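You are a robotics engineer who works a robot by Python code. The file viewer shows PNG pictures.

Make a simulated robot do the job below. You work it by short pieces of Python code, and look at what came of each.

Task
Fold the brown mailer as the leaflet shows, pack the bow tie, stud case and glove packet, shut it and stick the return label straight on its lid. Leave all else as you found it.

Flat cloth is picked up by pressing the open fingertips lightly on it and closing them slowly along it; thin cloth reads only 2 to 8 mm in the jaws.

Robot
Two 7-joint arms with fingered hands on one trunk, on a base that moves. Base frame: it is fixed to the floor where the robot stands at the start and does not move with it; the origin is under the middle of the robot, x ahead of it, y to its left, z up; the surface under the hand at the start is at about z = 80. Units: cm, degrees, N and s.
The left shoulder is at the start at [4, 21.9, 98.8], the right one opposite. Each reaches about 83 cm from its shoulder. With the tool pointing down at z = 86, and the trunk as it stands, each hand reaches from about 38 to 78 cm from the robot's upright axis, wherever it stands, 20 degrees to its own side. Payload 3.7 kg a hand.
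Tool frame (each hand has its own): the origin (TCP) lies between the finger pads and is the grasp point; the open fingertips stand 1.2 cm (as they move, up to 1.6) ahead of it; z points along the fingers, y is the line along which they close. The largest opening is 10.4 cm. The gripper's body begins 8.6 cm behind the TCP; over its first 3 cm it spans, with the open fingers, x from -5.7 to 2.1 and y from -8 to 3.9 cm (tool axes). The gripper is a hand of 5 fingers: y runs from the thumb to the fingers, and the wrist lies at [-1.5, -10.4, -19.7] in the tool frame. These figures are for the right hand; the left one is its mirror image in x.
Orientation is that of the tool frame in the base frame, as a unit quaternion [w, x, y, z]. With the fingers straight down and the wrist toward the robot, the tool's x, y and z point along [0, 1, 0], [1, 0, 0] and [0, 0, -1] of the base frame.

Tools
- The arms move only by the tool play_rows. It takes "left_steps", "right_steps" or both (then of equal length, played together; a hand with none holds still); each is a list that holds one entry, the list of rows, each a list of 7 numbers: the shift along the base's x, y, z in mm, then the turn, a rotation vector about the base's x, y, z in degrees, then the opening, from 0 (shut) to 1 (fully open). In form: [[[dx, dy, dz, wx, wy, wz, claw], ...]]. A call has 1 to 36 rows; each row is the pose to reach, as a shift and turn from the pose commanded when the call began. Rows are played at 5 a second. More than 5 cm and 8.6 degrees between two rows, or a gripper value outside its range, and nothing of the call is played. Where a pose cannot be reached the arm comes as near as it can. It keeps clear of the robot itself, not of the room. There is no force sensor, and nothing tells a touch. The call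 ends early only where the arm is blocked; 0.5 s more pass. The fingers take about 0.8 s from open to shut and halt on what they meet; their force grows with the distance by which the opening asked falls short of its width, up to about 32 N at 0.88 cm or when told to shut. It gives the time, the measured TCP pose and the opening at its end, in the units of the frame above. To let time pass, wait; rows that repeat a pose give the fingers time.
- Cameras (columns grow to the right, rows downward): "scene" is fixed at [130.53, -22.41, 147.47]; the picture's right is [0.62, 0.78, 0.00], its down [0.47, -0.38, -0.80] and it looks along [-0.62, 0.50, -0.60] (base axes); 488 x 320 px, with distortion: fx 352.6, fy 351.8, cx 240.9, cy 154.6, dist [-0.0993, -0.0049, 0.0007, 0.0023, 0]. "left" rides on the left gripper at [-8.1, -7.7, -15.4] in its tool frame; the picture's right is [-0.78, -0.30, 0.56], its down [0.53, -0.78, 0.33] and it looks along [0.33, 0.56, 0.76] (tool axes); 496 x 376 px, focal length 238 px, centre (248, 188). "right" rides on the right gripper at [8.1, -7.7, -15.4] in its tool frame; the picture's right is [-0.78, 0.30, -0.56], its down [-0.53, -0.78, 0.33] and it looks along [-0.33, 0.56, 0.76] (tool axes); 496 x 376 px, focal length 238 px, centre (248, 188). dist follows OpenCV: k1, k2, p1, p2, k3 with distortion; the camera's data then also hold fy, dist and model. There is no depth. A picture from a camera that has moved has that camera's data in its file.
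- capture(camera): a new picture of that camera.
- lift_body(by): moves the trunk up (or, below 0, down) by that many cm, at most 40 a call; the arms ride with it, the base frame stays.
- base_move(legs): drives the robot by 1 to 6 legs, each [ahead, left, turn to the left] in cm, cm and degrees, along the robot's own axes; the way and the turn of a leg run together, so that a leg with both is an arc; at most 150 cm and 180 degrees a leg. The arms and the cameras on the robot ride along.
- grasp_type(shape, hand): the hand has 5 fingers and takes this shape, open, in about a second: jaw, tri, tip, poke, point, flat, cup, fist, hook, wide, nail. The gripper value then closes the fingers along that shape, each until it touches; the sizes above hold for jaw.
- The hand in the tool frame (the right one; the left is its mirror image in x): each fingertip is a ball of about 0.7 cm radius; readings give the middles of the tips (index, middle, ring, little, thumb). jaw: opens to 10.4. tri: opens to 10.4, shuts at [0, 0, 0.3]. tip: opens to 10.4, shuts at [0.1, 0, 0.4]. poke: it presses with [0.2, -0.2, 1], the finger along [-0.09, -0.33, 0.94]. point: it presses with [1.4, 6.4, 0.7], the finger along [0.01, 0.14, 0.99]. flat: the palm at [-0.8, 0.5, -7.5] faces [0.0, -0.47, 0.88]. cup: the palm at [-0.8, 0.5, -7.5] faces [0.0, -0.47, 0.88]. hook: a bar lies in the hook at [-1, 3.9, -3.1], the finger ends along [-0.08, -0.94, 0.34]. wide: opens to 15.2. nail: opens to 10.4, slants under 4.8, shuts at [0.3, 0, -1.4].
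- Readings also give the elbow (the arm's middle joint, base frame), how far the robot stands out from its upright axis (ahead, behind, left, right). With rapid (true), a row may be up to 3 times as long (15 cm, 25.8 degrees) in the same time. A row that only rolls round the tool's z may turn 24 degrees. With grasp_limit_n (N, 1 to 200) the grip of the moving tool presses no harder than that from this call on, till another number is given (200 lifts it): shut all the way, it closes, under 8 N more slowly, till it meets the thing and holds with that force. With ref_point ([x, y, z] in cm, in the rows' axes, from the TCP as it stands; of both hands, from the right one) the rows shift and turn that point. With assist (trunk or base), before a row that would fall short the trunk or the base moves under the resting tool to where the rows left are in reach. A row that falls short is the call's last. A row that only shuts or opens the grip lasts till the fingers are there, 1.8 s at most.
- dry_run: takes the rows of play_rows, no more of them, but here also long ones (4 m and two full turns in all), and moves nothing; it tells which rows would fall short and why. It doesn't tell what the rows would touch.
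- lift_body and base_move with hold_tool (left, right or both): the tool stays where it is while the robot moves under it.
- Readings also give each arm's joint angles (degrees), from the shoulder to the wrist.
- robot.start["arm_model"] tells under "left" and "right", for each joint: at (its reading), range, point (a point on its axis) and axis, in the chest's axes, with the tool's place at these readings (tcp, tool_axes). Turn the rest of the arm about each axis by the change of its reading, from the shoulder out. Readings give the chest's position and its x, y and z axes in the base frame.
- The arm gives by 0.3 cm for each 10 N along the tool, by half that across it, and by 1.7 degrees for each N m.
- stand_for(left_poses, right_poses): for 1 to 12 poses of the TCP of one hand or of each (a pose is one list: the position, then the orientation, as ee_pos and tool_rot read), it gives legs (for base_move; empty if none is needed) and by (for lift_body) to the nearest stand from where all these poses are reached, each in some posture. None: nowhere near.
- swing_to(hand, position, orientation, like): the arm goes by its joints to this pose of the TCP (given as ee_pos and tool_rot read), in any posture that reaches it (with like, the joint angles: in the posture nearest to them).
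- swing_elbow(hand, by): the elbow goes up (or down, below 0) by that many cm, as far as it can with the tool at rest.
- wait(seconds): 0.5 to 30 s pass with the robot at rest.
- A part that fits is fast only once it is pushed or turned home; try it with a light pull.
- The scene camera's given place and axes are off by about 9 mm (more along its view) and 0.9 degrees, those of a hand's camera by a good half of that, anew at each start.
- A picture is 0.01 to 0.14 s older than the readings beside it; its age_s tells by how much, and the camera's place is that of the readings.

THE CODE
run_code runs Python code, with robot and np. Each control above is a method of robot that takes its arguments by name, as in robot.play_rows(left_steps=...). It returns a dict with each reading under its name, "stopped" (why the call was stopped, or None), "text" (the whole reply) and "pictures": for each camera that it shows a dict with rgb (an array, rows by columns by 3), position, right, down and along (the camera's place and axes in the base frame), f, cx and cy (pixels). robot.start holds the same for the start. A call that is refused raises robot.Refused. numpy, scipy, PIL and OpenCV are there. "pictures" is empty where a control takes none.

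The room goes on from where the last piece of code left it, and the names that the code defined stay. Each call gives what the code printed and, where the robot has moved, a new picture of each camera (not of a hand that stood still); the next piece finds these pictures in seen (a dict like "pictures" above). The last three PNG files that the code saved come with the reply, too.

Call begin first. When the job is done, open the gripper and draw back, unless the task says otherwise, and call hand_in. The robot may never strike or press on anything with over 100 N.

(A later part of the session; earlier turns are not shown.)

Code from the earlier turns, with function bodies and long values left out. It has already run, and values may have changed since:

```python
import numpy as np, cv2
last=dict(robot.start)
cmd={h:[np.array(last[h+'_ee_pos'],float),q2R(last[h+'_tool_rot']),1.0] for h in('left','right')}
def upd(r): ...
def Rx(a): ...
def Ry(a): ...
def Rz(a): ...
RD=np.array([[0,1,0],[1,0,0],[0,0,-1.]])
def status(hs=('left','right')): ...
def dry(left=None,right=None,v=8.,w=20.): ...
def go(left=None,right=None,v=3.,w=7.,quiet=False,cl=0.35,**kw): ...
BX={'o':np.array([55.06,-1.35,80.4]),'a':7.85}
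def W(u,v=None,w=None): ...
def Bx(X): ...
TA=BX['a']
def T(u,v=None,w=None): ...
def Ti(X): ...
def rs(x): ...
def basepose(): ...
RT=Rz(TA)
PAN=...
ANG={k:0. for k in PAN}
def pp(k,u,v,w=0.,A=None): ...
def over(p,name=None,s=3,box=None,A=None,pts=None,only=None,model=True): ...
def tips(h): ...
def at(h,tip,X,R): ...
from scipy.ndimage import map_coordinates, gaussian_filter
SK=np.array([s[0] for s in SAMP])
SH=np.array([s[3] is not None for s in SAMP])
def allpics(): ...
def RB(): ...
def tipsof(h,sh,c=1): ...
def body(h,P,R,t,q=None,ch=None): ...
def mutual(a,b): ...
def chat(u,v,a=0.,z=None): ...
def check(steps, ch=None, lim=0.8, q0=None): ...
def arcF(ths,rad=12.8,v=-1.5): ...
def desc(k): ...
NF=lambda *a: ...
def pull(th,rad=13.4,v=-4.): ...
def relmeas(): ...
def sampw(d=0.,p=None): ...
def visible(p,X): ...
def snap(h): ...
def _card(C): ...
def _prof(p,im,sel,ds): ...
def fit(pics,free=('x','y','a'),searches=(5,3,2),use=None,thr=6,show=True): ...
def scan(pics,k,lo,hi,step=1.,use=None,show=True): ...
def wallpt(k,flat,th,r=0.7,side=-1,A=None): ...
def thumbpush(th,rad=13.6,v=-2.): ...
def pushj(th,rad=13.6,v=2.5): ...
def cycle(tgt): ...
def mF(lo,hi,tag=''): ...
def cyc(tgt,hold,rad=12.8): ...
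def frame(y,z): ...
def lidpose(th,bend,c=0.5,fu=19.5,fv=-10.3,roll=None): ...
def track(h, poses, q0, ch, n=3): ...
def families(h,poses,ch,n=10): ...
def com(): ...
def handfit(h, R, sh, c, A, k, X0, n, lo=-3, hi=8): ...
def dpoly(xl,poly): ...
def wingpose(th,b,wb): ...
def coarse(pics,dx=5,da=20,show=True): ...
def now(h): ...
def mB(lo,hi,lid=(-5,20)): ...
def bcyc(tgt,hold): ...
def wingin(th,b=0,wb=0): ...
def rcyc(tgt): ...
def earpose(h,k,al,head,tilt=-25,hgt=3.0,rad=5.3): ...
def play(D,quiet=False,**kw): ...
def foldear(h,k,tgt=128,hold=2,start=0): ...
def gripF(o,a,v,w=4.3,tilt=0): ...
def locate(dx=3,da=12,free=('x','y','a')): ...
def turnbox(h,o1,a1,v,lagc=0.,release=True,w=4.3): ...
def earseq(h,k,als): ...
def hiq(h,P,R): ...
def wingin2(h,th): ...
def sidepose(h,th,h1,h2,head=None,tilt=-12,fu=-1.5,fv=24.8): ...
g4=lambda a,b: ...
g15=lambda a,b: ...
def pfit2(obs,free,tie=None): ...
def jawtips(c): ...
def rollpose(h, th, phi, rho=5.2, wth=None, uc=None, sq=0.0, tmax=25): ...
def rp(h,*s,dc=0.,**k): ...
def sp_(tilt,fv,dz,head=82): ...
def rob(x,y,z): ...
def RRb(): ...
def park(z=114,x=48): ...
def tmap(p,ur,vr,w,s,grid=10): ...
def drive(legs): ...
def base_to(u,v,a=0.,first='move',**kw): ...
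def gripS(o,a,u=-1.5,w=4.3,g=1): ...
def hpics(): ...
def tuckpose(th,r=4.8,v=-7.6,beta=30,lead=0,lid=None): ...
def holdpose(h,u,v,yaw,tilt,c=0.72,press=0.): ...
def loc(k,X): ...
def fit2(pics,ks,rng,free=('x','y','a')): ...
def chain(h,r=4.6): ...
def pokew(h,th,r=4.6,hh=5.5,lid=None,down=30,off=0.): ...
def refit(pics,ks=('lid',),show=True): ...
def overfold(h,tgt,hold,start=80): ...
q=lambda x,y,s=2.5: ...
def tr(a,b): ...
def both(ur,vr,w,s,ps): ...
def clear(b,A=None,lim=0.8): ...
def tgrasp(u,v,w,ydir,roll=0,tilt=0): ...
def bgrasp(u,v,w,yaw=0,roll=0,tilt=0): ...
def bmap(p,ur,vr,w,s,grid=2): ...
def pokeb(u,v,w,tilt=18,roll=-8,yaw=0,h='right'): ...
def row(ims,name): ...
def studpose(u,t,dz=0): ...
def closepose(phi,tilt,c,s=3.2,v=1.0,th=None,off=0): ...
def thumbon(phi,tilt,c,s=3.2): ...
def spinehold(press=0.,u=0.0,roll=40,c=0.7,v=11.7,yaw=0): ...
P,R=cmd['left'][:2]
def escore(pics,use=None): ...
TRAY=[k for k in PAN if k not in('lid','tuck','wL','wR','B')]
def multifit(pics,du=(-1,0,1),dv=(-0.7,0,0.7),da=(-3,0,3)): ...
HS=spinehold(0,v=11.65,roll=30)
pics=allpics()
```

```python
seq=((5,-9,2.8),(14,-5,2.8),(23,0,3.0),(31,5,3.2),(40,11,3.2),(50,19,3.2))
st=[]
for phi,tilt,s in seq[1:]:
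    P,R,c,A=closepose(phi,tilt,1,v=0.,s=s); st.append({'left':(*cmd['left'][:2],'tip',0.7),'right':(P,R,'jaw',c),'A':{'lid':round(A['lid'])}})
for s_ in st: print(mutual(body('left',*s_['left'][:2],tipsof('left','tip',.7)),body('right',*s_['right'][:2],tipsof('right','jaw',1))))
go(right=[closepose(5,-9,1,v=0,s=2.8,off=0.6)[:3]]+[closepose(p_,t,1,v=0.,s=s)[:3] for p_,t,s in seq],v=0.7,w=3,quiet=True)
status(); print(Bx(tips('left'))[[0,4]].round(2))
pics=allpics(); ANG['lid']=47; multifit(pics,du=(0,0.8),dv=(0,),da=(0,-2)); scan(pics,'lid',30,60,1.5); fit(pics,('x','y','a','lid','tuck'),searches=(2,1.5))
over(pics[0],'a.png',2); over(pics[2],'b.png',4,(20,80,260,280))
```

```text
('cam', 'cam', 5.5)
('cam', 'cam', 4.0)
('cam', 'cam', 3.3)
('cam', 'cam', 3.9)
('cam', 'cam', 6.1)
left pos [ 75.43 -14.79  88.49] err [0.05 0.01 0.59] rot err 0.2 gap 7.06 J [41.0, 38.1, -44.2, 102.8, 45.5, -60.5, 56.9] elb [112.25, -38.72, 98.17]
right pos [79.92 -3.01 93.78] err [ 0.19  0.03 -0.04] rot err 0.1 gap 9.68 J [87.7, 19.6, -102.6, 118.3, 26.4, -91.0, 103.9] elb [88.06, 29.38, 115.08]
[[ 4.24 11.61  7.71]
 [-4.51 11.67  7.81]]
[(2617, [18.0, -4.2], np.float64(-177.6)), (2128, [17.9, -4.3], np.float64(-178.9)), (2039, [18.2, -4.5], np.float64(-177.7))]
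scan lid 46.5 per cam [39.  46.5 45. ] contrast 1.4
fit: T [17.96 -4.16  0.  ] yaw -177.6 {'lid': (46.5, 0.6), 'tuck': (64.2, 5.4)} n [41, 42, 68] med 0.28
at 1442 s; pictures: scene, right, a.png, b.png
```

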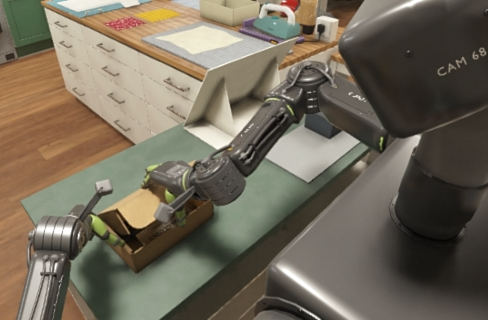

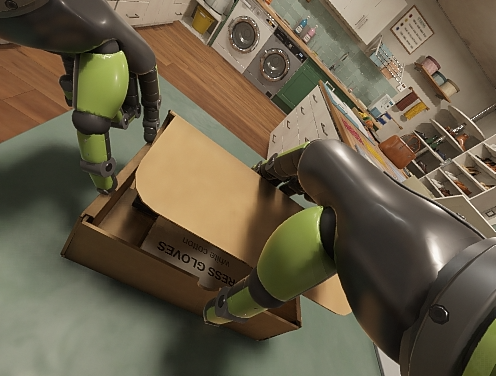

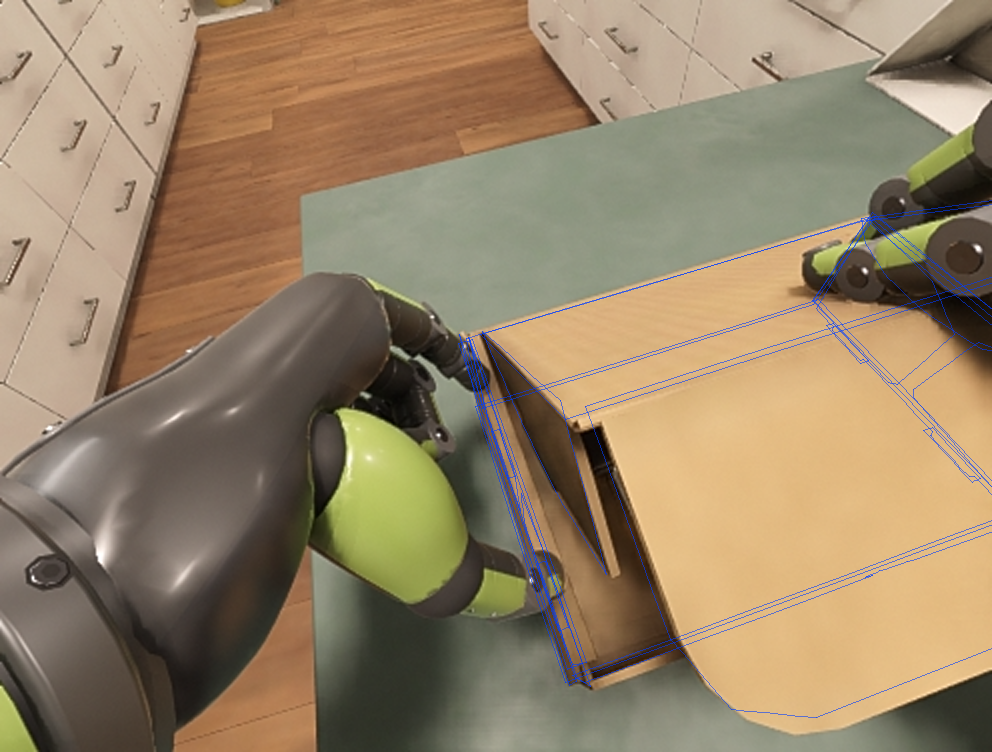

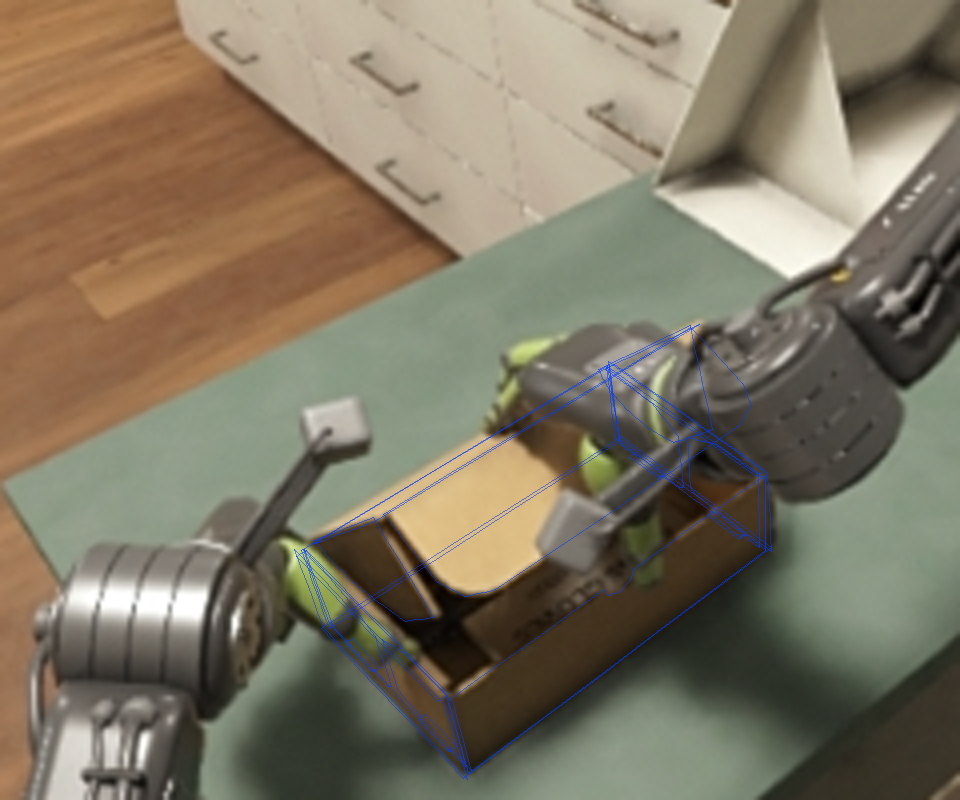

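```python
upd(robot.swing_elbow(hand='right',by=-10)); status()
ANG.update(F=85.5,tuck=66,lid=48)
print('wall top inner',Bx(pp('F',-14.6,0,0)).round(2))
for th in (92,96,100,104):
    out=[]
    for phi in (60,63,66,69):
        A=dict(ANG); A.update(lid=phi-1,tuck=th); out.append(Bx(pp('tuck',35.8,0,-0.3,A))[[0,2]].round(2).tolist())
    print(th,out)
for phi,tilt,c in((52,-8,0.43),(54,-6,0.43),(55,10,0.43),(56,20,0.43),(60,25,0.43),(66,31,0.43),(72,36,0.43),(76,39,0.43)): print(phi,tilt,c,thumbon(phi,tilt,c))
seq=[(51,8,1),(52,-8,1),(52,-8,0.43),(55,10,0.43),(57,22,0.43),(66,31,0.43),(74,38,0.43)]
print(dry(right=[closepose(*s_,v=-1.05)[:3] for s_ in seq]))
for s_ in seq:
    P,R,c,A=closepose(*s_,v=-1.05); print(mutual(body('left',*cmd['left'][:2],tipsof('left','tip',.7)),body('right',P,R,tipsof('right','jaw',c))),end=' ')
```

```text
left pos [ 75.44 -14.75  88.37] err [0.06 0.05 0.47] rot err 0.1 gap 7.11 J [41.0, 38.2, -44.2, 102.8, 45.7, -60.5, 56.7] elb [112.27, -38.37, 97.91]
right pos [79.9  -3.02 93.66] err [ 0.17  0.02 -0.16] rot err 0.1 gap 9.4 J [69.0, 20.5, -84.0, 118.2, 15.3, -97.8, 86.1] elb [90.08, 30.19, 105.94]
wall top inner [-7.91  0.    6.94]
92 [[-8.52, 8.56], [-8.58, 7.73], [-8.6, 6.89], [-8.58, 6.05]]
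96 [[-8.11, 8.35], [-8.16, 7.54], [-8.17, 6.72], [-8.14, 5.91]]
100 [[-7.69, 8.17], [-7.74, 7.38], [-7.74, 6.59], [-7.7, 5.8]]
104 [[-7.26, 8.02], [-7.3, 7.25], [-7.29, 6.48], [-7.25, 5.72]]
52 -8 0.43 (np.float64(67.1), np.float64(2.37), array([-6.7,  2. , 15.6]))
54 -6 0.43 (np.float64(67.1), np.float64(2.37), array([-6.9,  2. , 15.1]))
55 10 0.43 (np.float64(90.1), np.float64(3.03), array([-7.1,  2. , 13.4]))
56 20 0.43 (np.float64(100.6), np.float64(3.52), array([-6.9,  2. , 12.3]))
60 25 0.43 (np.float64(101.6), np.float64(3.57), array([-7.2,  2. , 11.2]))
66 31 0.43 (np.float64(101.6), np.float64(3.57), array([-7.6,  2. ,  9.6]))
72 36 0.43 (np.float64(100.6), np.float64(3.52), array([-7.9,  2. ,  8.1]))
76 39 0.43 (np.float64(99.5), np.float64(3.46), array([-8. ,  2. ,  7.1]))
every row is in reach
right fingertips at the last pose, as now bent (base frame): [[74.6, -3.4, 93.3], [74.2, -1.8, 93.2], [74.2, -0.1, 93.5], [75.2, 1.6, 94.9], [83.7, -1.2, 86.1]]
('cam', 'cam', 5.0) ('cam', 'cam', 4.0) ('cam', 'cam', 2.5) ('cam', 'cam', 3.1) ('cam', 'cam', 5.3) ('cam', 'cam', 8.6) ('cam', 'palm', 10.1)
at 1446 s; pictures: scene
```

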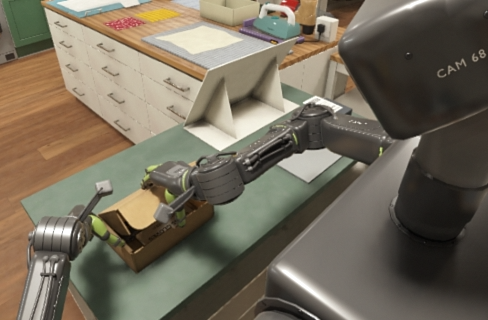

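```python
V=-1.05
go(right=[closepose(*s_,v=V)[:3] for s_ in ((51,8,1),(52,-9,1))],v=0.8,w=4,quiet=True,grasp_limit_n=30)
go(right=[closepose(52,-9,0.43,v=V)[:3]],v=0.8,cl=0.06,quiet=True)
print('gap',last['right_finger_gap'],Bx(tips('right')).round(1).tolist())
go(right=[closepose(*s_,v=V)[:3] for s_ in ((53,0,0.43),(55,11,0.43),(57,20,0.43),(58,27,0.43))],v=0.5,w=2.5,quiet=True)
status(); print(Bx(tips('left'))[[0,4]].round(2), Bx(tips('right')).round(1).tolist())
pics=allpics(); ANG.update(lid=56,tuck=102); multifit(pics,du=(-0.7,0),dv=(0,),da=(0,2)); fit(pics,('x','y','a','lid','tuck'),searches=(4,2,1.5))
over(pics[0],'a.png',2); over(pics[1],'b.png',2)
```

```text
gap 3.75 [[-1.8, 0.8, 14.8], [-1.4, -0.9, 14.8], [-1.8, -2.7, 15.0], [-1.3, -4.2, 16.3], [-6.1, 0.3, 15.6]]
left pos [ 75.51 -14.8   88.37] err [ 0.13 -0.    0.47] rot err 0.3 gap 7.44 J [40.8, 38.0, -44.3, 102.7, 45.2, -60.3, 56.9] elb [112.36, -38.56, 97.71]
right pos [78.05 -1.85 93.21] err [0.17 0.38 0.05] rot err 0.4 gap 4.45 J [66.4, 23.0, -87.2, 118.4, 3.6, -94.6, 87.1] elb [90.91, 31.83, 104.5]
[[ 4.44 11.8   7.69]
 [-4.37 11.72  7.69]] [[-2.0, 0.3, 13.8], [-1.9, -1.4, 13.8], [-2.0, -3.1, 14.1], [-2.4, -4.5, 15.3], [-7.3, -0.3, 11.2]]
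[(2758, [17.7, -4.0], np.float64(-176.8)), (2695, [17.8, -4.0], np.float64(-177.1)), (2017, [17.5, -4.2], np.float64(-177.9))]
fit: T [17.71 -3.89  0.  ] yaw -177.0 {'lid': (53.0, 0.9), 'tuck': (97.3, 4.2)} n [41, 54, 47] med 0.42
at 1456 s; pictures: scene, right, left, a.png, b.png
```

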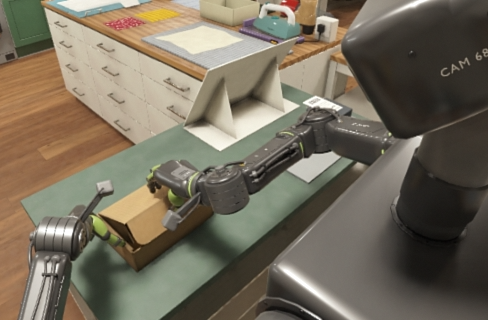

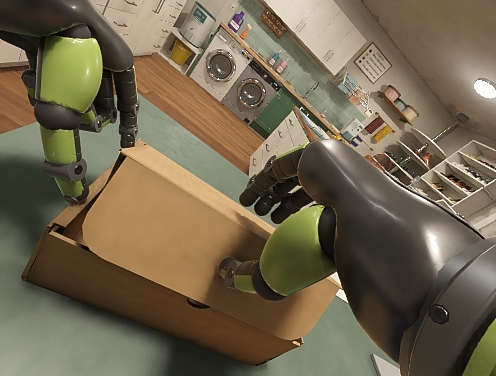

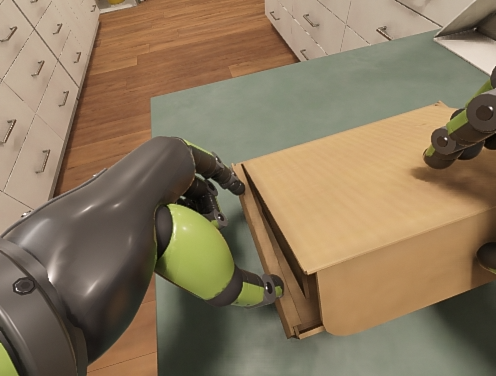

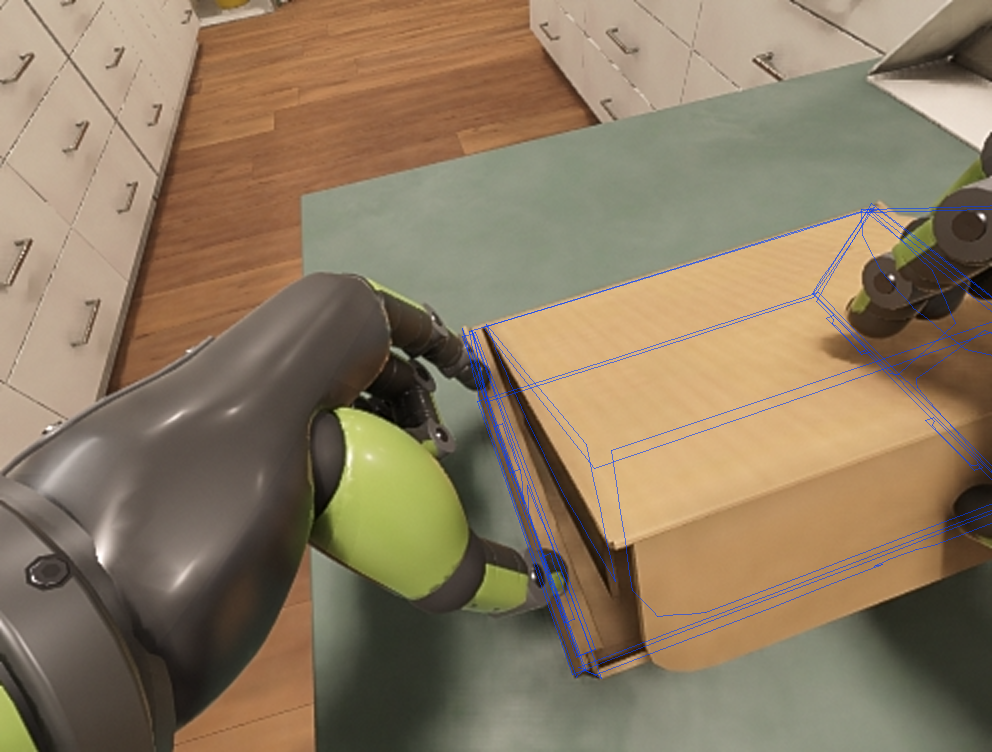

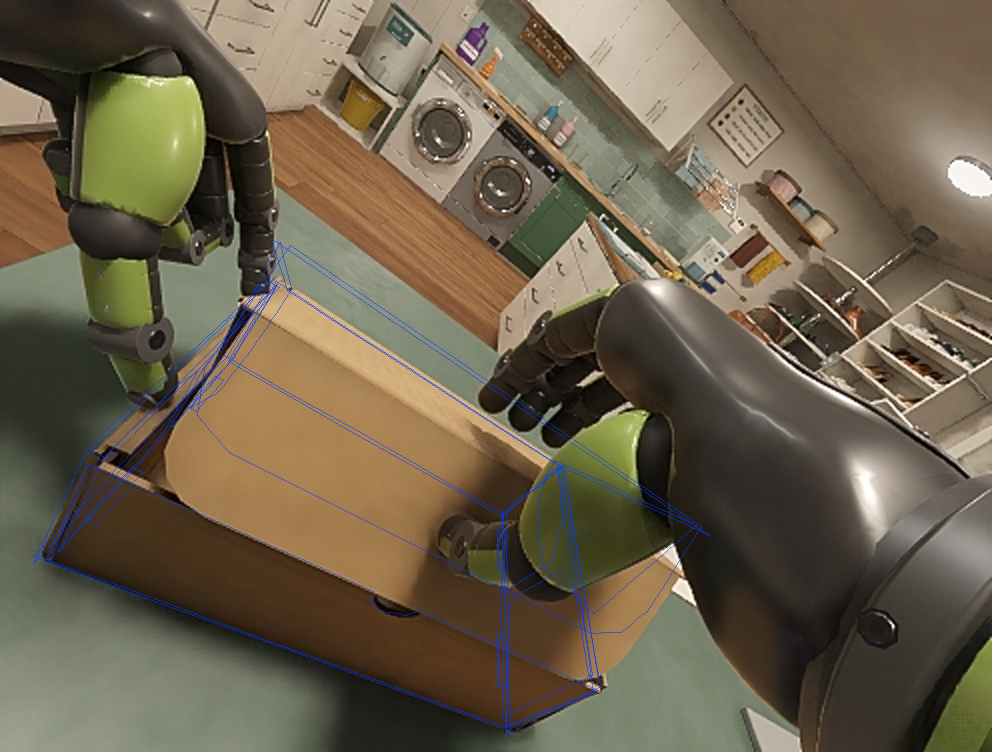

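```python
def scan2(pics,lr,tr,use=('lid','tuck')):
    sm=[gaussian_filter(p['rgb'].astype(float),(0.7,0.7,0)) for p in pics]; m=np.isin(SK,use)&~SH; res=[]
    for l in lr:
        for t in tr:
            ANG.update(lid=l,tuck=t); tot=0
            for p,im in zip(pics,sm):
                ok,uv,nn,C=_prof(p,im,m,np.array([-1.5,0,1.5]))
                g=np.maximum(np.linalg.norm(C[:,0]-C[:,1],axis=-1),np.linalg.norm(C[:,2]-C[:,1],axis=-1)); tot+=(np.minimum(g,45)*_card(C).any(1)).sum()
            res.append((round(tot),l,t))
    res.sort(reverse=True); ANG.update(lid=res[0][1],tuck=res[0][2]); print('scan2',[(a,float(b),float(c)) for a,b,c in res[:3]])
scan2(pics,np.arange(56,72,1.),np.arange(72,100,2.)); fit(pics,('lid','tuck'),searches=(2,1.5))
over(pics[0],'a.png',2); over(pics[1],'b.png',2)
print('thumb on tuck',(loc('tuck',tips('right')[4])-[29.25,0,0]).round(2),'tip',Bx(pp('tuck',35.8,0,-0.15)).round(2))
```

```text
scan2 [(2582, 61.0, 90.0), (2118, 62.0, 90.0), (2008, 62.0, 92.0)]
fit: T [17.71 -3.89  0.  ] yaw -177.0 {'lid': (60.9, 0.1), 'tuck': (89.9, 0.2)} n [60, 79, 53] med 0.30
thumb on tuck [ 3.26  0.02 -0.62] tip [-8.64  0.    8.09]
at 1456 s; pictures: a.png, b.png
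```

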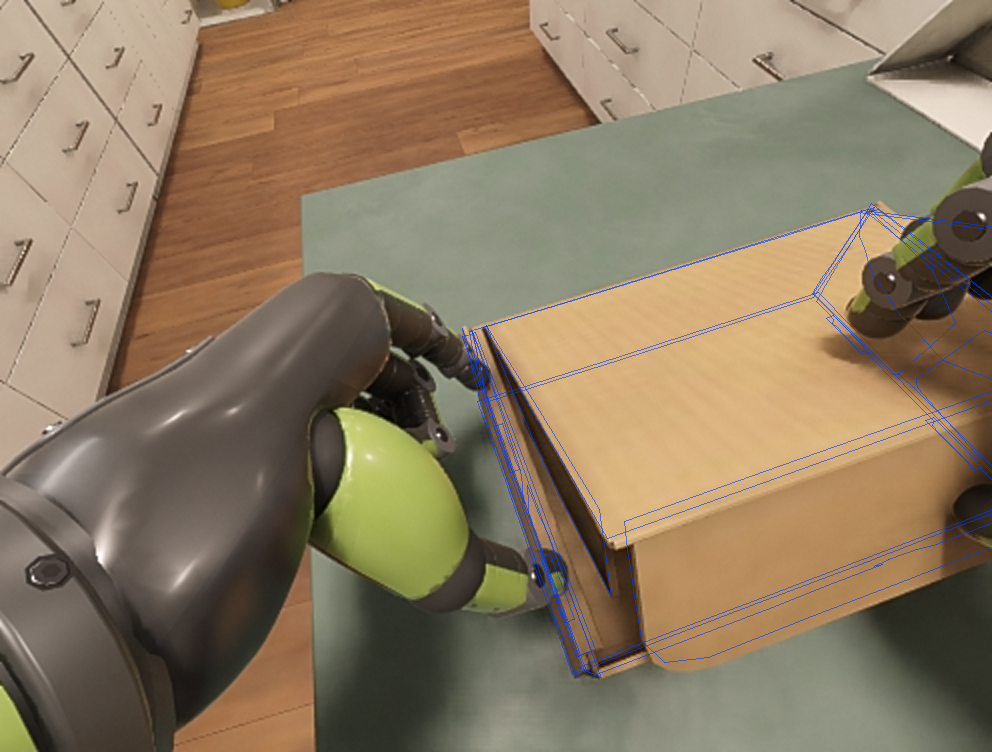

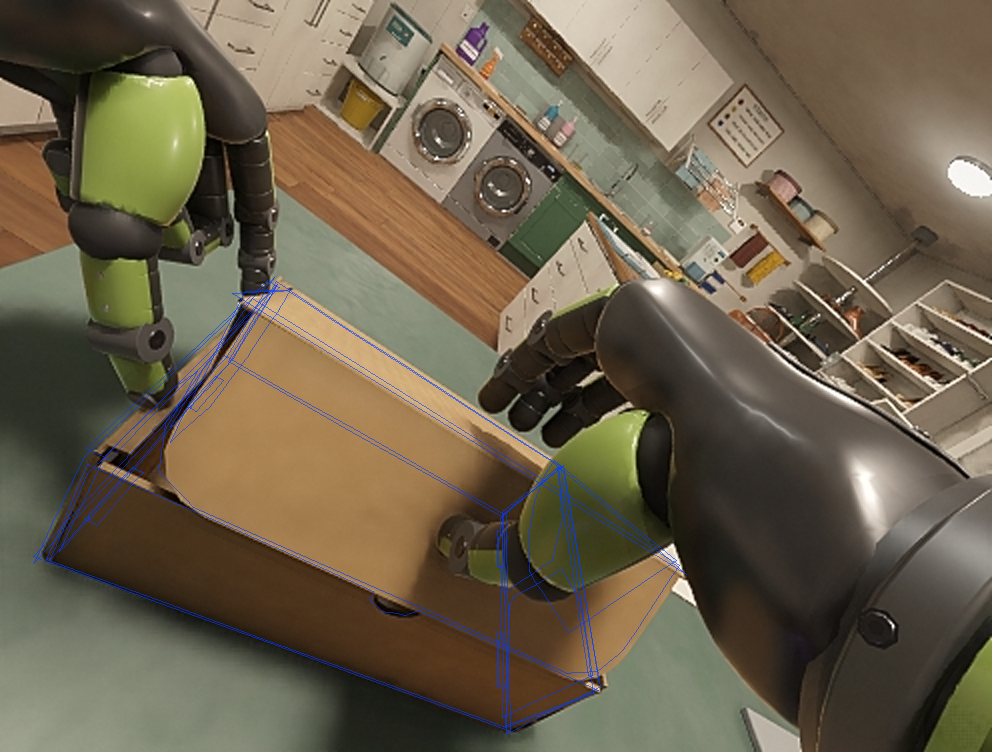

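```python
def pin(l,t,r=3.15):
    A=dict(ANG); A.update(lid=l,tuck=t); return pp('tuck',29.25+r,0,-0.8,A)
d=pin(59.5,106)-pin(61,90); print((RB().T@d).round(2))
P,R=cmd['right'][:2]; go(right=[(P+d,R)],v=0.25,quiet=True)
status(); print(Bx(tips('left'))[[0,4]].round(2), Bx(tips('right')).round(1).tolist())
pics=allpics(); fit(pics,('x','y','a'),use=TRAY,searches=(3,2)); scan2(pics,np.arange(56,68,1.),np.arange(88,112,2.)); fit(pics,('lid','tuck'),searches=(2,1.5))
over(pics[0],'a.png',2); over(pics[1],'b.png',2)
print('thumb on tuck',(loc('tuck',tips('right')[4])-[29.25,0,0]).round(2),'tip',Bx(pp('tuck',35.8,0,-0.3)).round(2))
```

```text
[ 0.87  0.   -0.1 ]
left pos [ 75.48 -14.77  88.32] err [0.1  0.03 0.42] rot err 0.6 gap 7.28 J [40.5, 38.1, -44.3, 102.9, 44.6, -59.9, 57.0] elb [112.54, -38.53, 97.98]
right pos [77.24 -2.12 93.08] err [0.22 0.27 0.02] rot err 0.4 gap 4.53 J [66.4, 23.0, -86.8, 116.9, 3.8, -93.2, 86.7] elb [90.84, 31.9, 104.42]
[[ 4.36 11.98  7.67]
 [-4.46 12.13  7.59]] [[-1.4, 0.7, 13.7], [-1.3, -1.0, 13.7], [-1.5, -2.6, 14.0], [-1.8, -4.1, 15.2], [-6.6, -0.0, 11.0]]
fit: T [17.48 -3.86  0.  ] yaw -177.3 {} n [13, 6, 23] med 0.49
scan2 [(1985, 61.0, 98.0), (1948, 62.0, 98.0), (1934, 61.0, 96.0)]
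fit: T [17.48 -3.86  0.  ] yaw -177.3 {'lid': (61.1, 0.3), 'tuck': (97.5, 0.4)} n [45, 27, 54] med 0.50
thumb on tuck [ 3.06  0.01 -0.4 ] tip [-8.   -0.    7.72]
at 1457 s; pictures: scene, right, a.png, b.png
```

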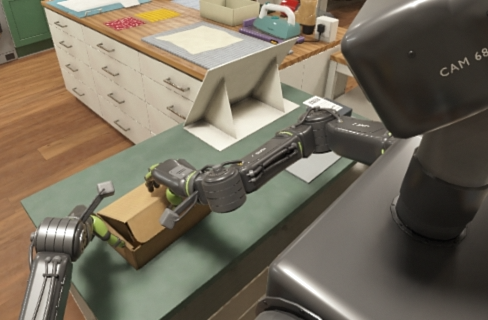

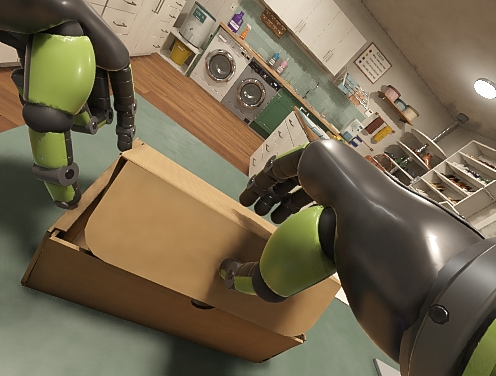

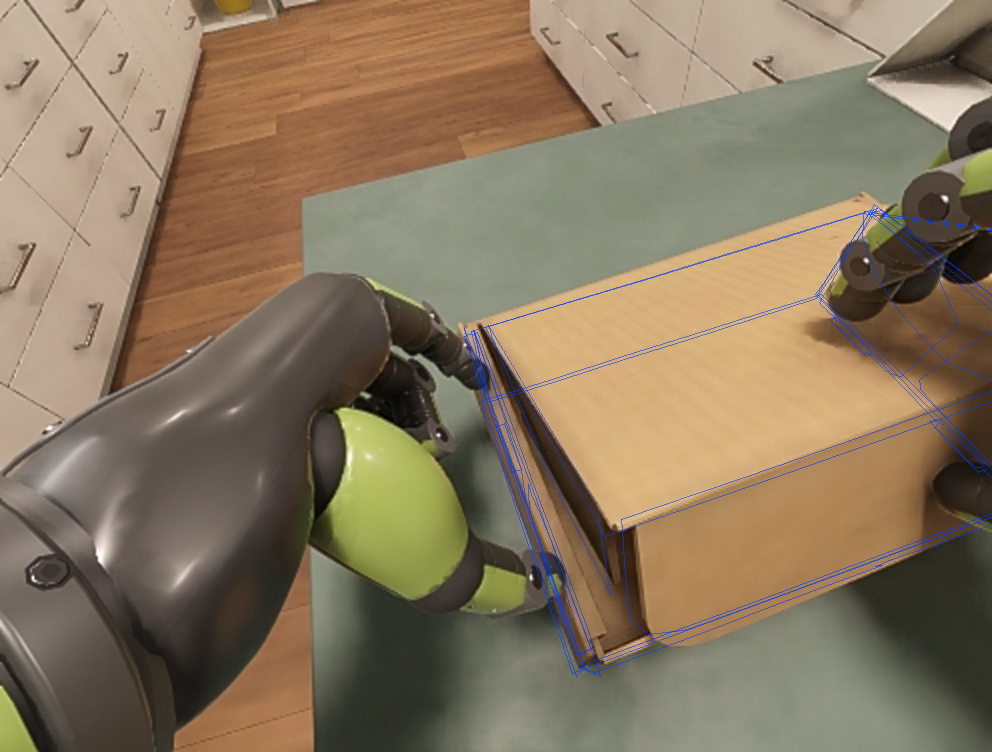

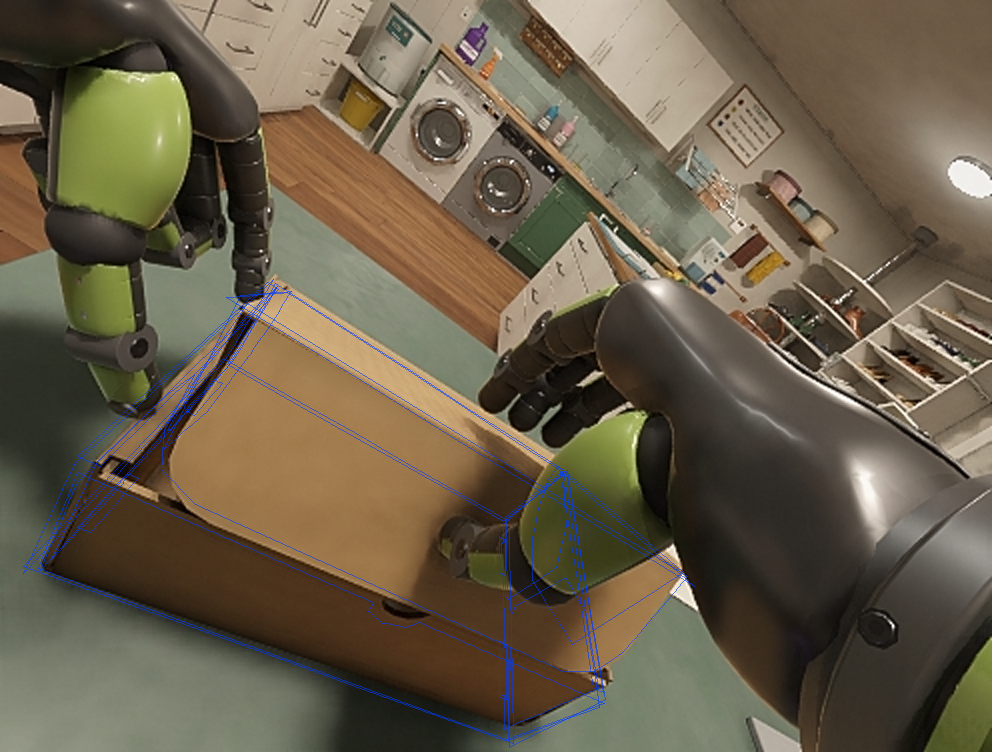

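```python
P,R=cmd['right'][:2]
go(right=[(P-d,R,0.43)],v=0.3,quiet=True)
go(right=[(P-d,R,0.75)],cl=0.06,quiet=True)
pics=allpics(); BX['a']+=2.5; multifit(pics,du=(-0.5,0),dv=(0,0.4),da=(-1.5,0,1.5)); scan2(pics,np.arange(48,66,1.5),np.arange(64,92,3.)); fit(pics,('x','y','a','lid','tuck','F'),searches=(2,1.5))
over(pics[0],'a.png',2); over(pics[1],'b.png',2)
def backstop(off=0.,v=3.5,w=4.3,c=0.7,lean=12):
    R=RB()@Ry(lean)@Rz(-90)@RD; t=np.array([[0,0.7+5.2*c,0.4],[0,-0.8-5.2*c,0.3]]).mean(0)
    return at('left',t,W(np.array([7.65+0.75+off,v,w])),R),R
print(Bx(pp('B',11.5,0,-0.3)).round(2))
BS=backstop()
check([{'left':(*BS,'tip',0.7),'right':(*cmd['right'][:2],'jaw',0.75)},{'left':(*backstop(3,v=12,w=9),'tip',0.7),'right':(*cmd['right'][:2],'jaw',0.75)}],lim=1.5)
```

```text
[(2288, [16.9, -3.4], np.float64(-176.2)), (2235, [16.9, -3.6], np.float64(-174.5)), (2150, [17.0, -3.6], np.float64(-174.2))]
scan2 [(1885, 63.0, 79.0), (1813, 64.5, 85.0), (1727, 63.0, 82.0)]
fit: T [16.95 -3.43  0.  ] yaw -176.2 {'lid': (62.5, 0.2), 'tuck': (78.2, 1.1), 'F': (86.2, 0.6)} n [53, 48, 51] med 0.39
[ 7.58 -0.    3.85]
0   L IK!4.4 [77, -6, -49, 6, 85, -81, -79] {'B': ('idx2', -0.1), 'lid': ('idx2', 0.2)} R [51, 20, -71, 118, -6, -94, 71] {'tuck': ('th2', 0.3)} M('upper', 'cam', 4.3)
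1   L IK!5.0 [75, 9, -48, 26, 84, -87, -72] {} R [51, 20, -71, 118, -6, -94, 71] {'tuck': ('th2', 0.3)} M('upper', 'cam', 11.3)
at 1461 s; pictures: scene, right, a.png, b.png
```

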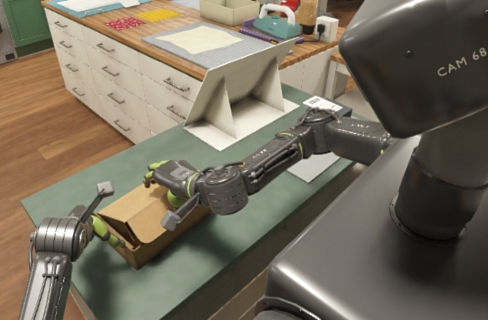

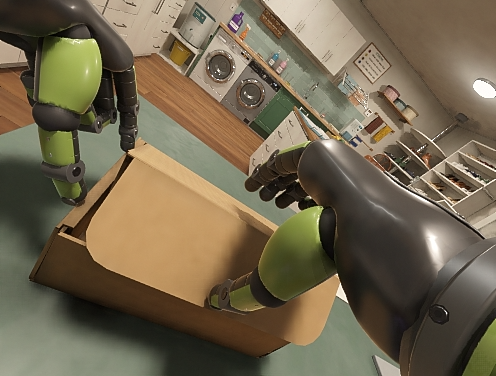

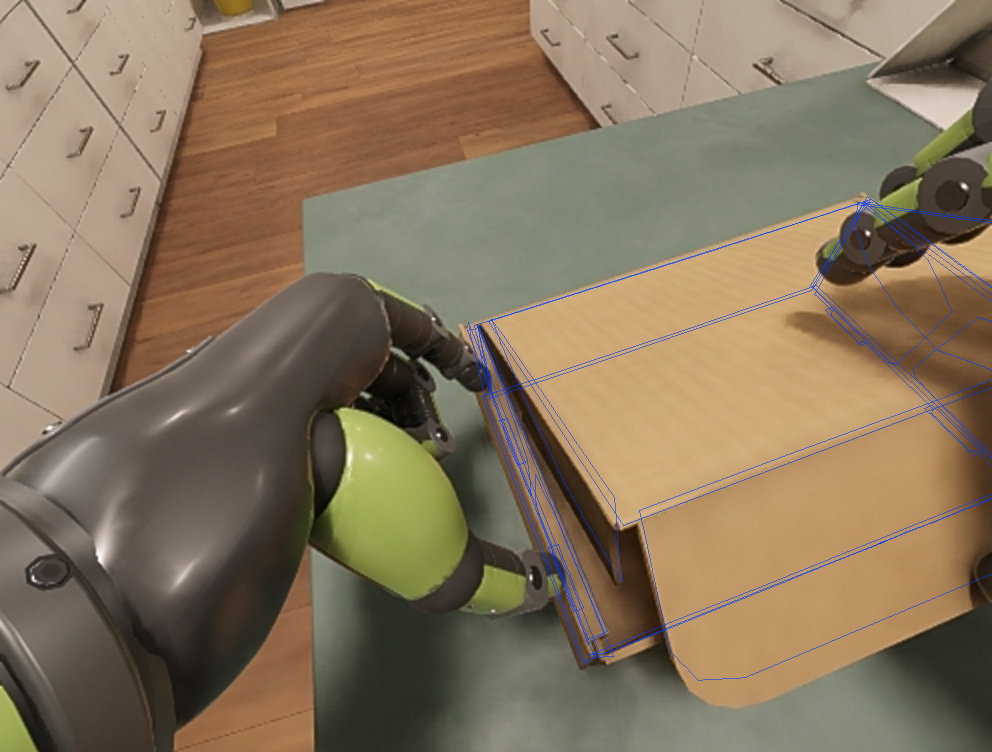

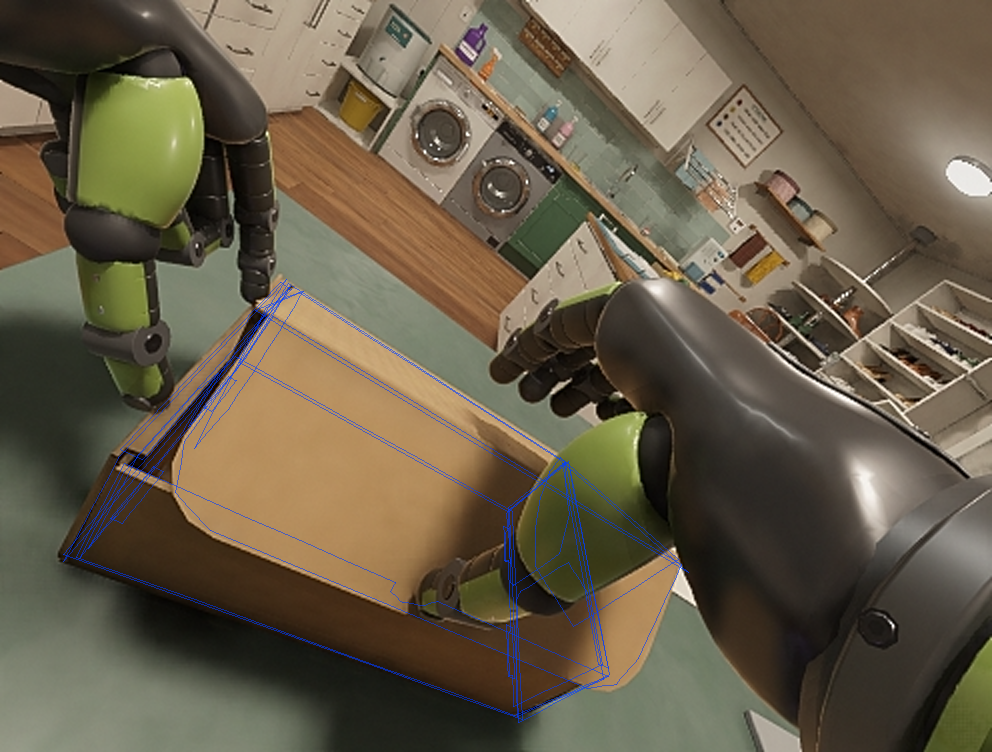

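```python
def backstop(off=0.,v=3.5,w=4.6,c=0.6,lean=0,tl=0,yaw=-90):
    R=RB()@Ry(lean)@Rz(yaw)@Ry(-tl)@RD; t=np.array([[0,0.7+5.2*c,0.4],[0,-0.8-5.2*c,0.3]]).mean(0)
    return at('left',t,W(np.array([7.65+0.75+off,v,w])),R),R
for kw in (dict(lean=0,v=4),dict(lean=-10,v=4,off=0.5),dict(lean=-20,v=4,off=1.0),dict(lean=-10,v=4,off=0.5,tl=10)):
  for ch in (None,chat(68,-3.5,181,110)):
    print(kw,end=' '); check([{'left':(*backstop(**kw),'tip',0.6),'right':(*cmd['right'][:2],'jaw',0.75)}],ch,lim=1.0)
print(last['left_joint angles'],basepose())
```

```text
{'lean': 0, 'v': 4} 0   L IK!1.0 [80, -9, -47, 3, 84, -74, -89] {'B': ('idx2', -0.4), 'lid': ('idx2', -0.4)} R [51, 20, -71, 118, -6, -94, 71] {'tuck': ('th2', 0.3)} M('upper', 'cam', 4.2)
{'lean': 0, 'v': 4} 0   L [71, 12, -54, 50, 86, -80, -58] {'B': ('idx2', -0.4), 'lid': ('idx2', -0.4)} R [60, 16, -72, 127, 2, -109, 73] {'tuck': ('th2', 0.3)} M('palm', 'idx2', 6.8)
{'lean': -10, 'v': 4, 'off': 0.5} 0   L [69, 5, -54, 36, 82, -68, -74] {'B': ('idx2', -0.4), 'lid': ('idx2', -0.3)} R [51, 20, -71, 118, -6, -94, 71] {'tuck': ('th2', 0.3)} M('palm', 'idx2', 5.8)
{'lean': -10, 'v': 4, 'off': 0.5} 0   L [69, 17, -58, 63, 83, -71, -55] {'B': ('idx2', -0.4), 'lid': ('idx2', -0.3)} R [60, 16, -72, 127, 2, -109, 73] {'tuck': ('th2', 0.3)} M('palm', 'idx2', 5.8)
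{'lean': -20, 'v': 4, 'off': 1.0} 0   L [65, 12, -59, 52, 79, -58, -69] {'B': ('idx2', -0.3), 'lid': ('idx2', -0.4)} R [51, 20, -71, 118, -6, -94, 71] {'tuck': ('th2', 0.3)} M('palm', 'idx2', 4.7)
{'lean': -20, 'v': 4, 'off': 1.0} 0   L [68, 22, -62, 74, 79, -62, -53] {'B': ('idx2', -0.3), 'lid': ('idx2', -0.4)} R [60, 16, -72, 127, 2, -109, 73] {'tuck': ('th2', 0.3)} M('palm', 'idx2', 4.7)
{'lean': -10, 'v': 4, 'off': 0.5, 'tl': 10} 0   L [66, 6, -46, 34, 87, -68, -83] {'B': ('idx2', -0.2), 'lid': ('idx2', -0.2)} R [51, 20, -71, 118, -6, -94, 71] {'tuck': ('th2', 0.3)} M('palm', 'idx2', 5.9)
{'lean': -10, 'v': 4, 'off': 0.5, 'tl': 10} 0   L [64, 19, -50, 63, 89, -70, -63] {'B': ('idx2', -0.2), 'lid': ('idx2', -0.2)} R [60, 16, -72, 127, 2, -109, 73] {'tuck': ('th2', 0.3)} M('palm', 'idx2', 5.9)
[40.5, 38.1, -44.2, 103.1, 44.5, -59.9, 57.1] [ 127.41    5.07 -170.7 ]
at 1461 s; pictures: none, as the robot has not moved
```

```python
V=0.
go(right=[closepose(56,12,0.7,v=V)[:3],closepose(55,-4,0.62,v=V)[:3]],v=0.5,w=3,cl=0.05,quiet=True)
P,R=cmd['left'][:2]; go(left=[(P+RB()@[0,0.6,1.2],R),(P+RB()@[0,4,4],R)],v=0.5,quiet=True)
pics=allpics(); multifit(pics,du=(0,0.6),dv=(0,-0.4),da=(-1.5,0,1.5)); scan2(pics,np.arange(44,62,1.5),np.arange(60,80,3.)); fit(pics,('x','y','a','lid','tuck','F'),searches=(2,1.5))
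over(pics[0],'a.png',2); over(pics[1],'b.png',2)
ws=[(W(np.array([7.,18,13])),RB()@Rz(-45)@Rx(-15)@RD),backstop(3.5,v=14,w=10,lean=-20),backstop(2.5,v=5,w=8,lean=-20),backstop(2.2,v=4,w=5.3,lean=-20)]
check([{'left':(*w_,'tip',0.6),'right':(*cmd['right'][:2],'jaw',0.62)} for w_ in ws],lim=1.5); print(dry(left=ws))
```

```text
[(4105, [16.7, -3.4], np.float64(-174.1)), (4013, [16.7, -3.5], np.float64(-174.4)), (3856, [16.9, -3.6], np.float64(-175.1))]
scan2 [(2822, 54.5, 66.0), (2638, 56.0, 69.0), (2362, 53.0, 66.0)]
fit: T [16.7  -3.51  0.  ] yaw -174.6 {'lid': (54.1, 0.3), 'tuck': (66.1, 0.6), 'F': (86.4, 0.5)} n [51, 40, 143] med 0.30
0   L [67, 31, -51, 62, 85, -72, -17] {} R [72, 18, -70, 102, 43, -97, 69] {'lid': ('mid2', -0.1), 'tuck': ('th2', 1.3)} M('cam', 'cam', 9.9)
1   L [68, 21, -53, 52, 84, -67, -76] {} R [72, 18, -70, 102, 43, -97, 69] {'lid': ('mid2', -0.1), 'tuck': ('th2', 1.3)} M('palm', 'idx1', 10.0)
2   L [69, 12, -58, 50, 80, -61, -69] {} R [72, 18, -70, 102, 43, -97, 69] {'lid': ('mid2', -0.1), 'tuck': ('th2', 1.3)} M('palm', 'mid1', 4.9)
3   L [66, 10, -58, 47, 79, -58, -70] {'B': ('idx2', 1.0), 'lid': ('cam', 0.6), 'tuck': ('cam', 0.9), 'wL': ('cam', 0.8)} R [72, 18, -70, 102, 43, -97, 69] {'lid': ('mid2', -0.1), 'tuck': ('th2', 1.3)} M('palm', 'idx1', 5.0)
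every row is in reach
left fingertips at the last pose, as now bent (base frame): [[61.8, -4.5, 85.7], [63.9, -8.7, 90.8], [62.7, -9.4, 92.1], [61.9, -9.7, 93.1], [63.9, -12.9, 85.8]]
at 1467 s; pictures: scene, right, left, a.png, b.png
```

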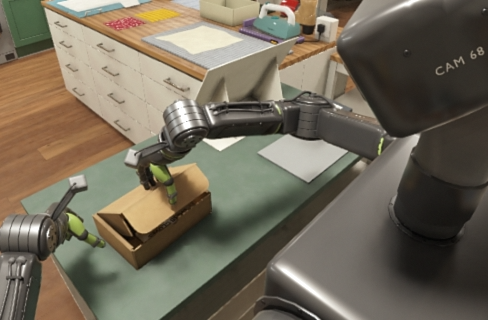

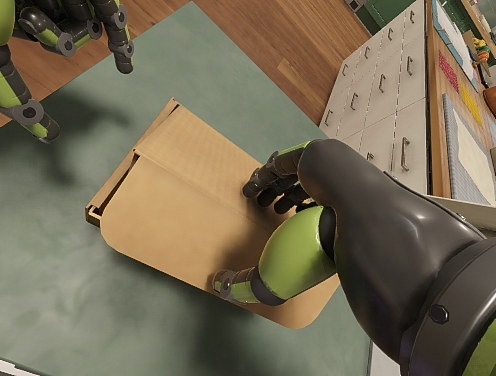

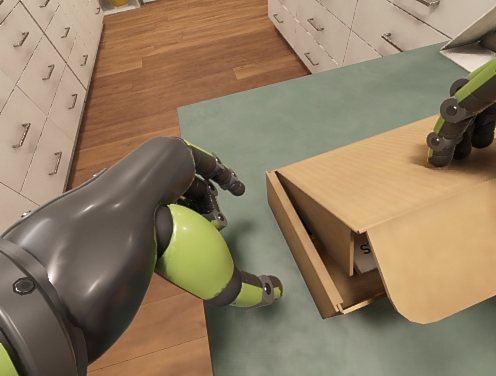

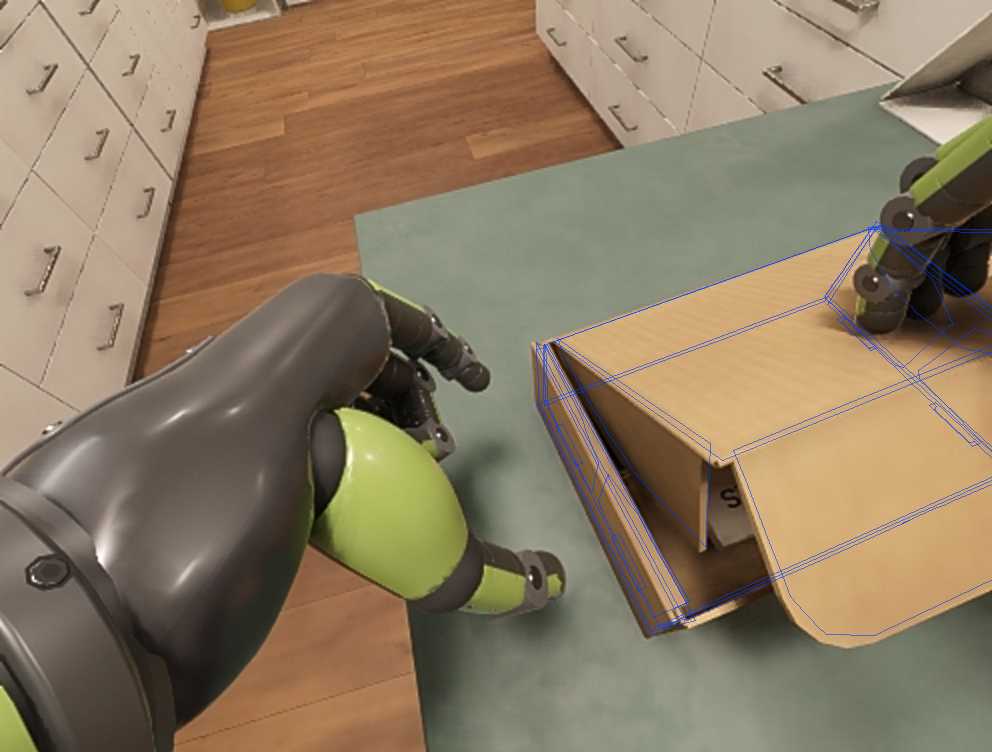

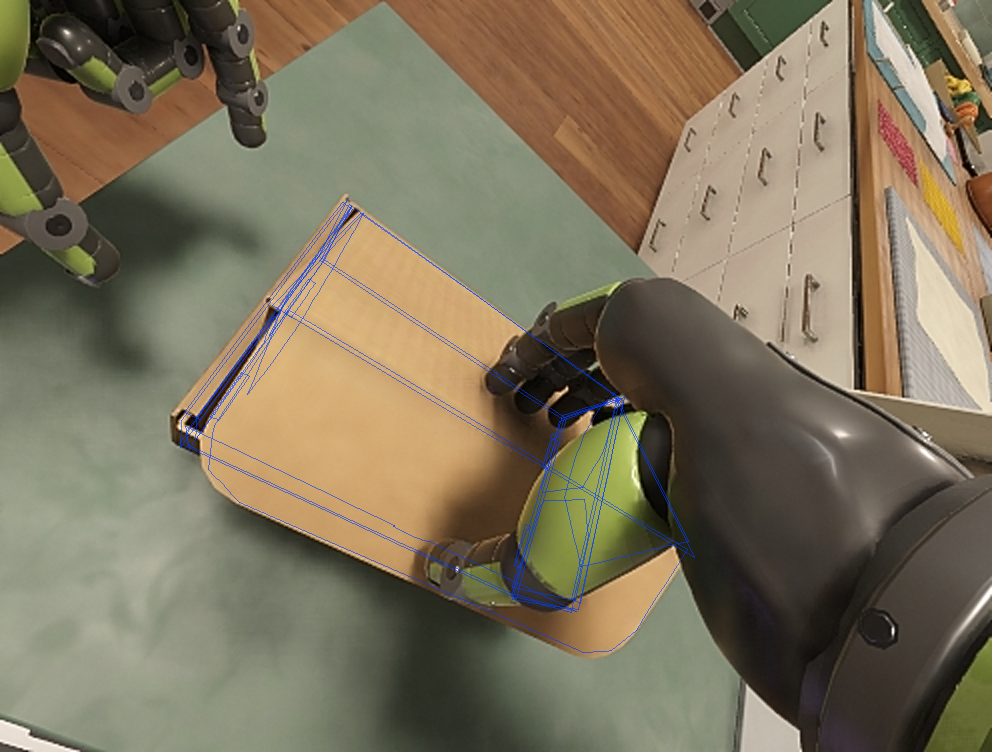

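```python
KW=dict(lean=-12,v=5.0,w=5.6)
BS=backstop(0.55,**KW)
check([{'left':(*BS,'tip',0.6),'right':(*cmd['right'][:2],'jaw',0.62)}],lim=4)
ws=[(W(np.array([7.,18,13])),RB()@Rz(-45)@Rx(-15)@RD,0.6),backstop(2.5,v=14,w=10,lean=-18),backstop(2.0,v=6,w=8.5,lean=-14),backstop(1.6,**KW)]
print(dry(left=ws+[BS]))
go(left=ws,v=2,w=5,quiet=True); status()
pics=allpics(); fit(pics,('x','y','a','lid','tuck'),searches=(3,2,1.5))
over(pics[0],'a.png',2,pts=tips('left')[[0,4]]); print(Bx(tips('left'))[[0,4]].round(2))
```

```text
0   L [68, 9, -55, 43, 82, -66, -70] {'B': ('idx2', -0.1), 'lid': ('idx2', -0.0), 'tuck': ('cam', 3.1), 'eBL': ('th2', 1.9), 'SL': ('th2', 2.2), 'spL': ('th2', 1.8), 'IL': ('th2', 1.7), 'wL': ('th2', 1.3)} R [72, 18, -70, 102, 43, -97, 69] {'lid': ('mid2', -0.1), 'tuck': ('th2', 1.3)} M('palm', 'idx1', 4.9)
every row is in reach
left fingertips at the last pose, as now bent (base frame): [[63.7, -5.1, 86.0], [65.0, -9.5, 91.1], [63.6, -10.2, 92.3], [62.8, -10.5, 93.2], [65.7, -13.5, 86.1]]
left pos [63.67 -9.47 86.32] err [ 0.11  0.18 -0.02] rot err 0.2 gap 6.48 J [68.3, 7.1, -52.4, 38.9, 79.9, -67.1, -72.5] elb [97.97, -24.84, 106.12]
right pos [77.84 -2.22 95.24] err [0.14 0.19 0.03] rot err 0.4 gap 6.56 J [72.5, 19.0, -70.9, 102.8, 43.9, -96.1, 70.4] elb [89.34, 29.36, 108.33]
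fit: T [16.67 -3.6   0.  ] yaw -174.9 {'lid': (54.1, 0.2), 'tuck': (66.0, 0.7)} n [16, 53, 143] med 0.25
[[9.8  0.97 5.5 ]
 [9.75 8.66 5.6 ]]
at 1473 s; pictures: scene, left, a.png
```

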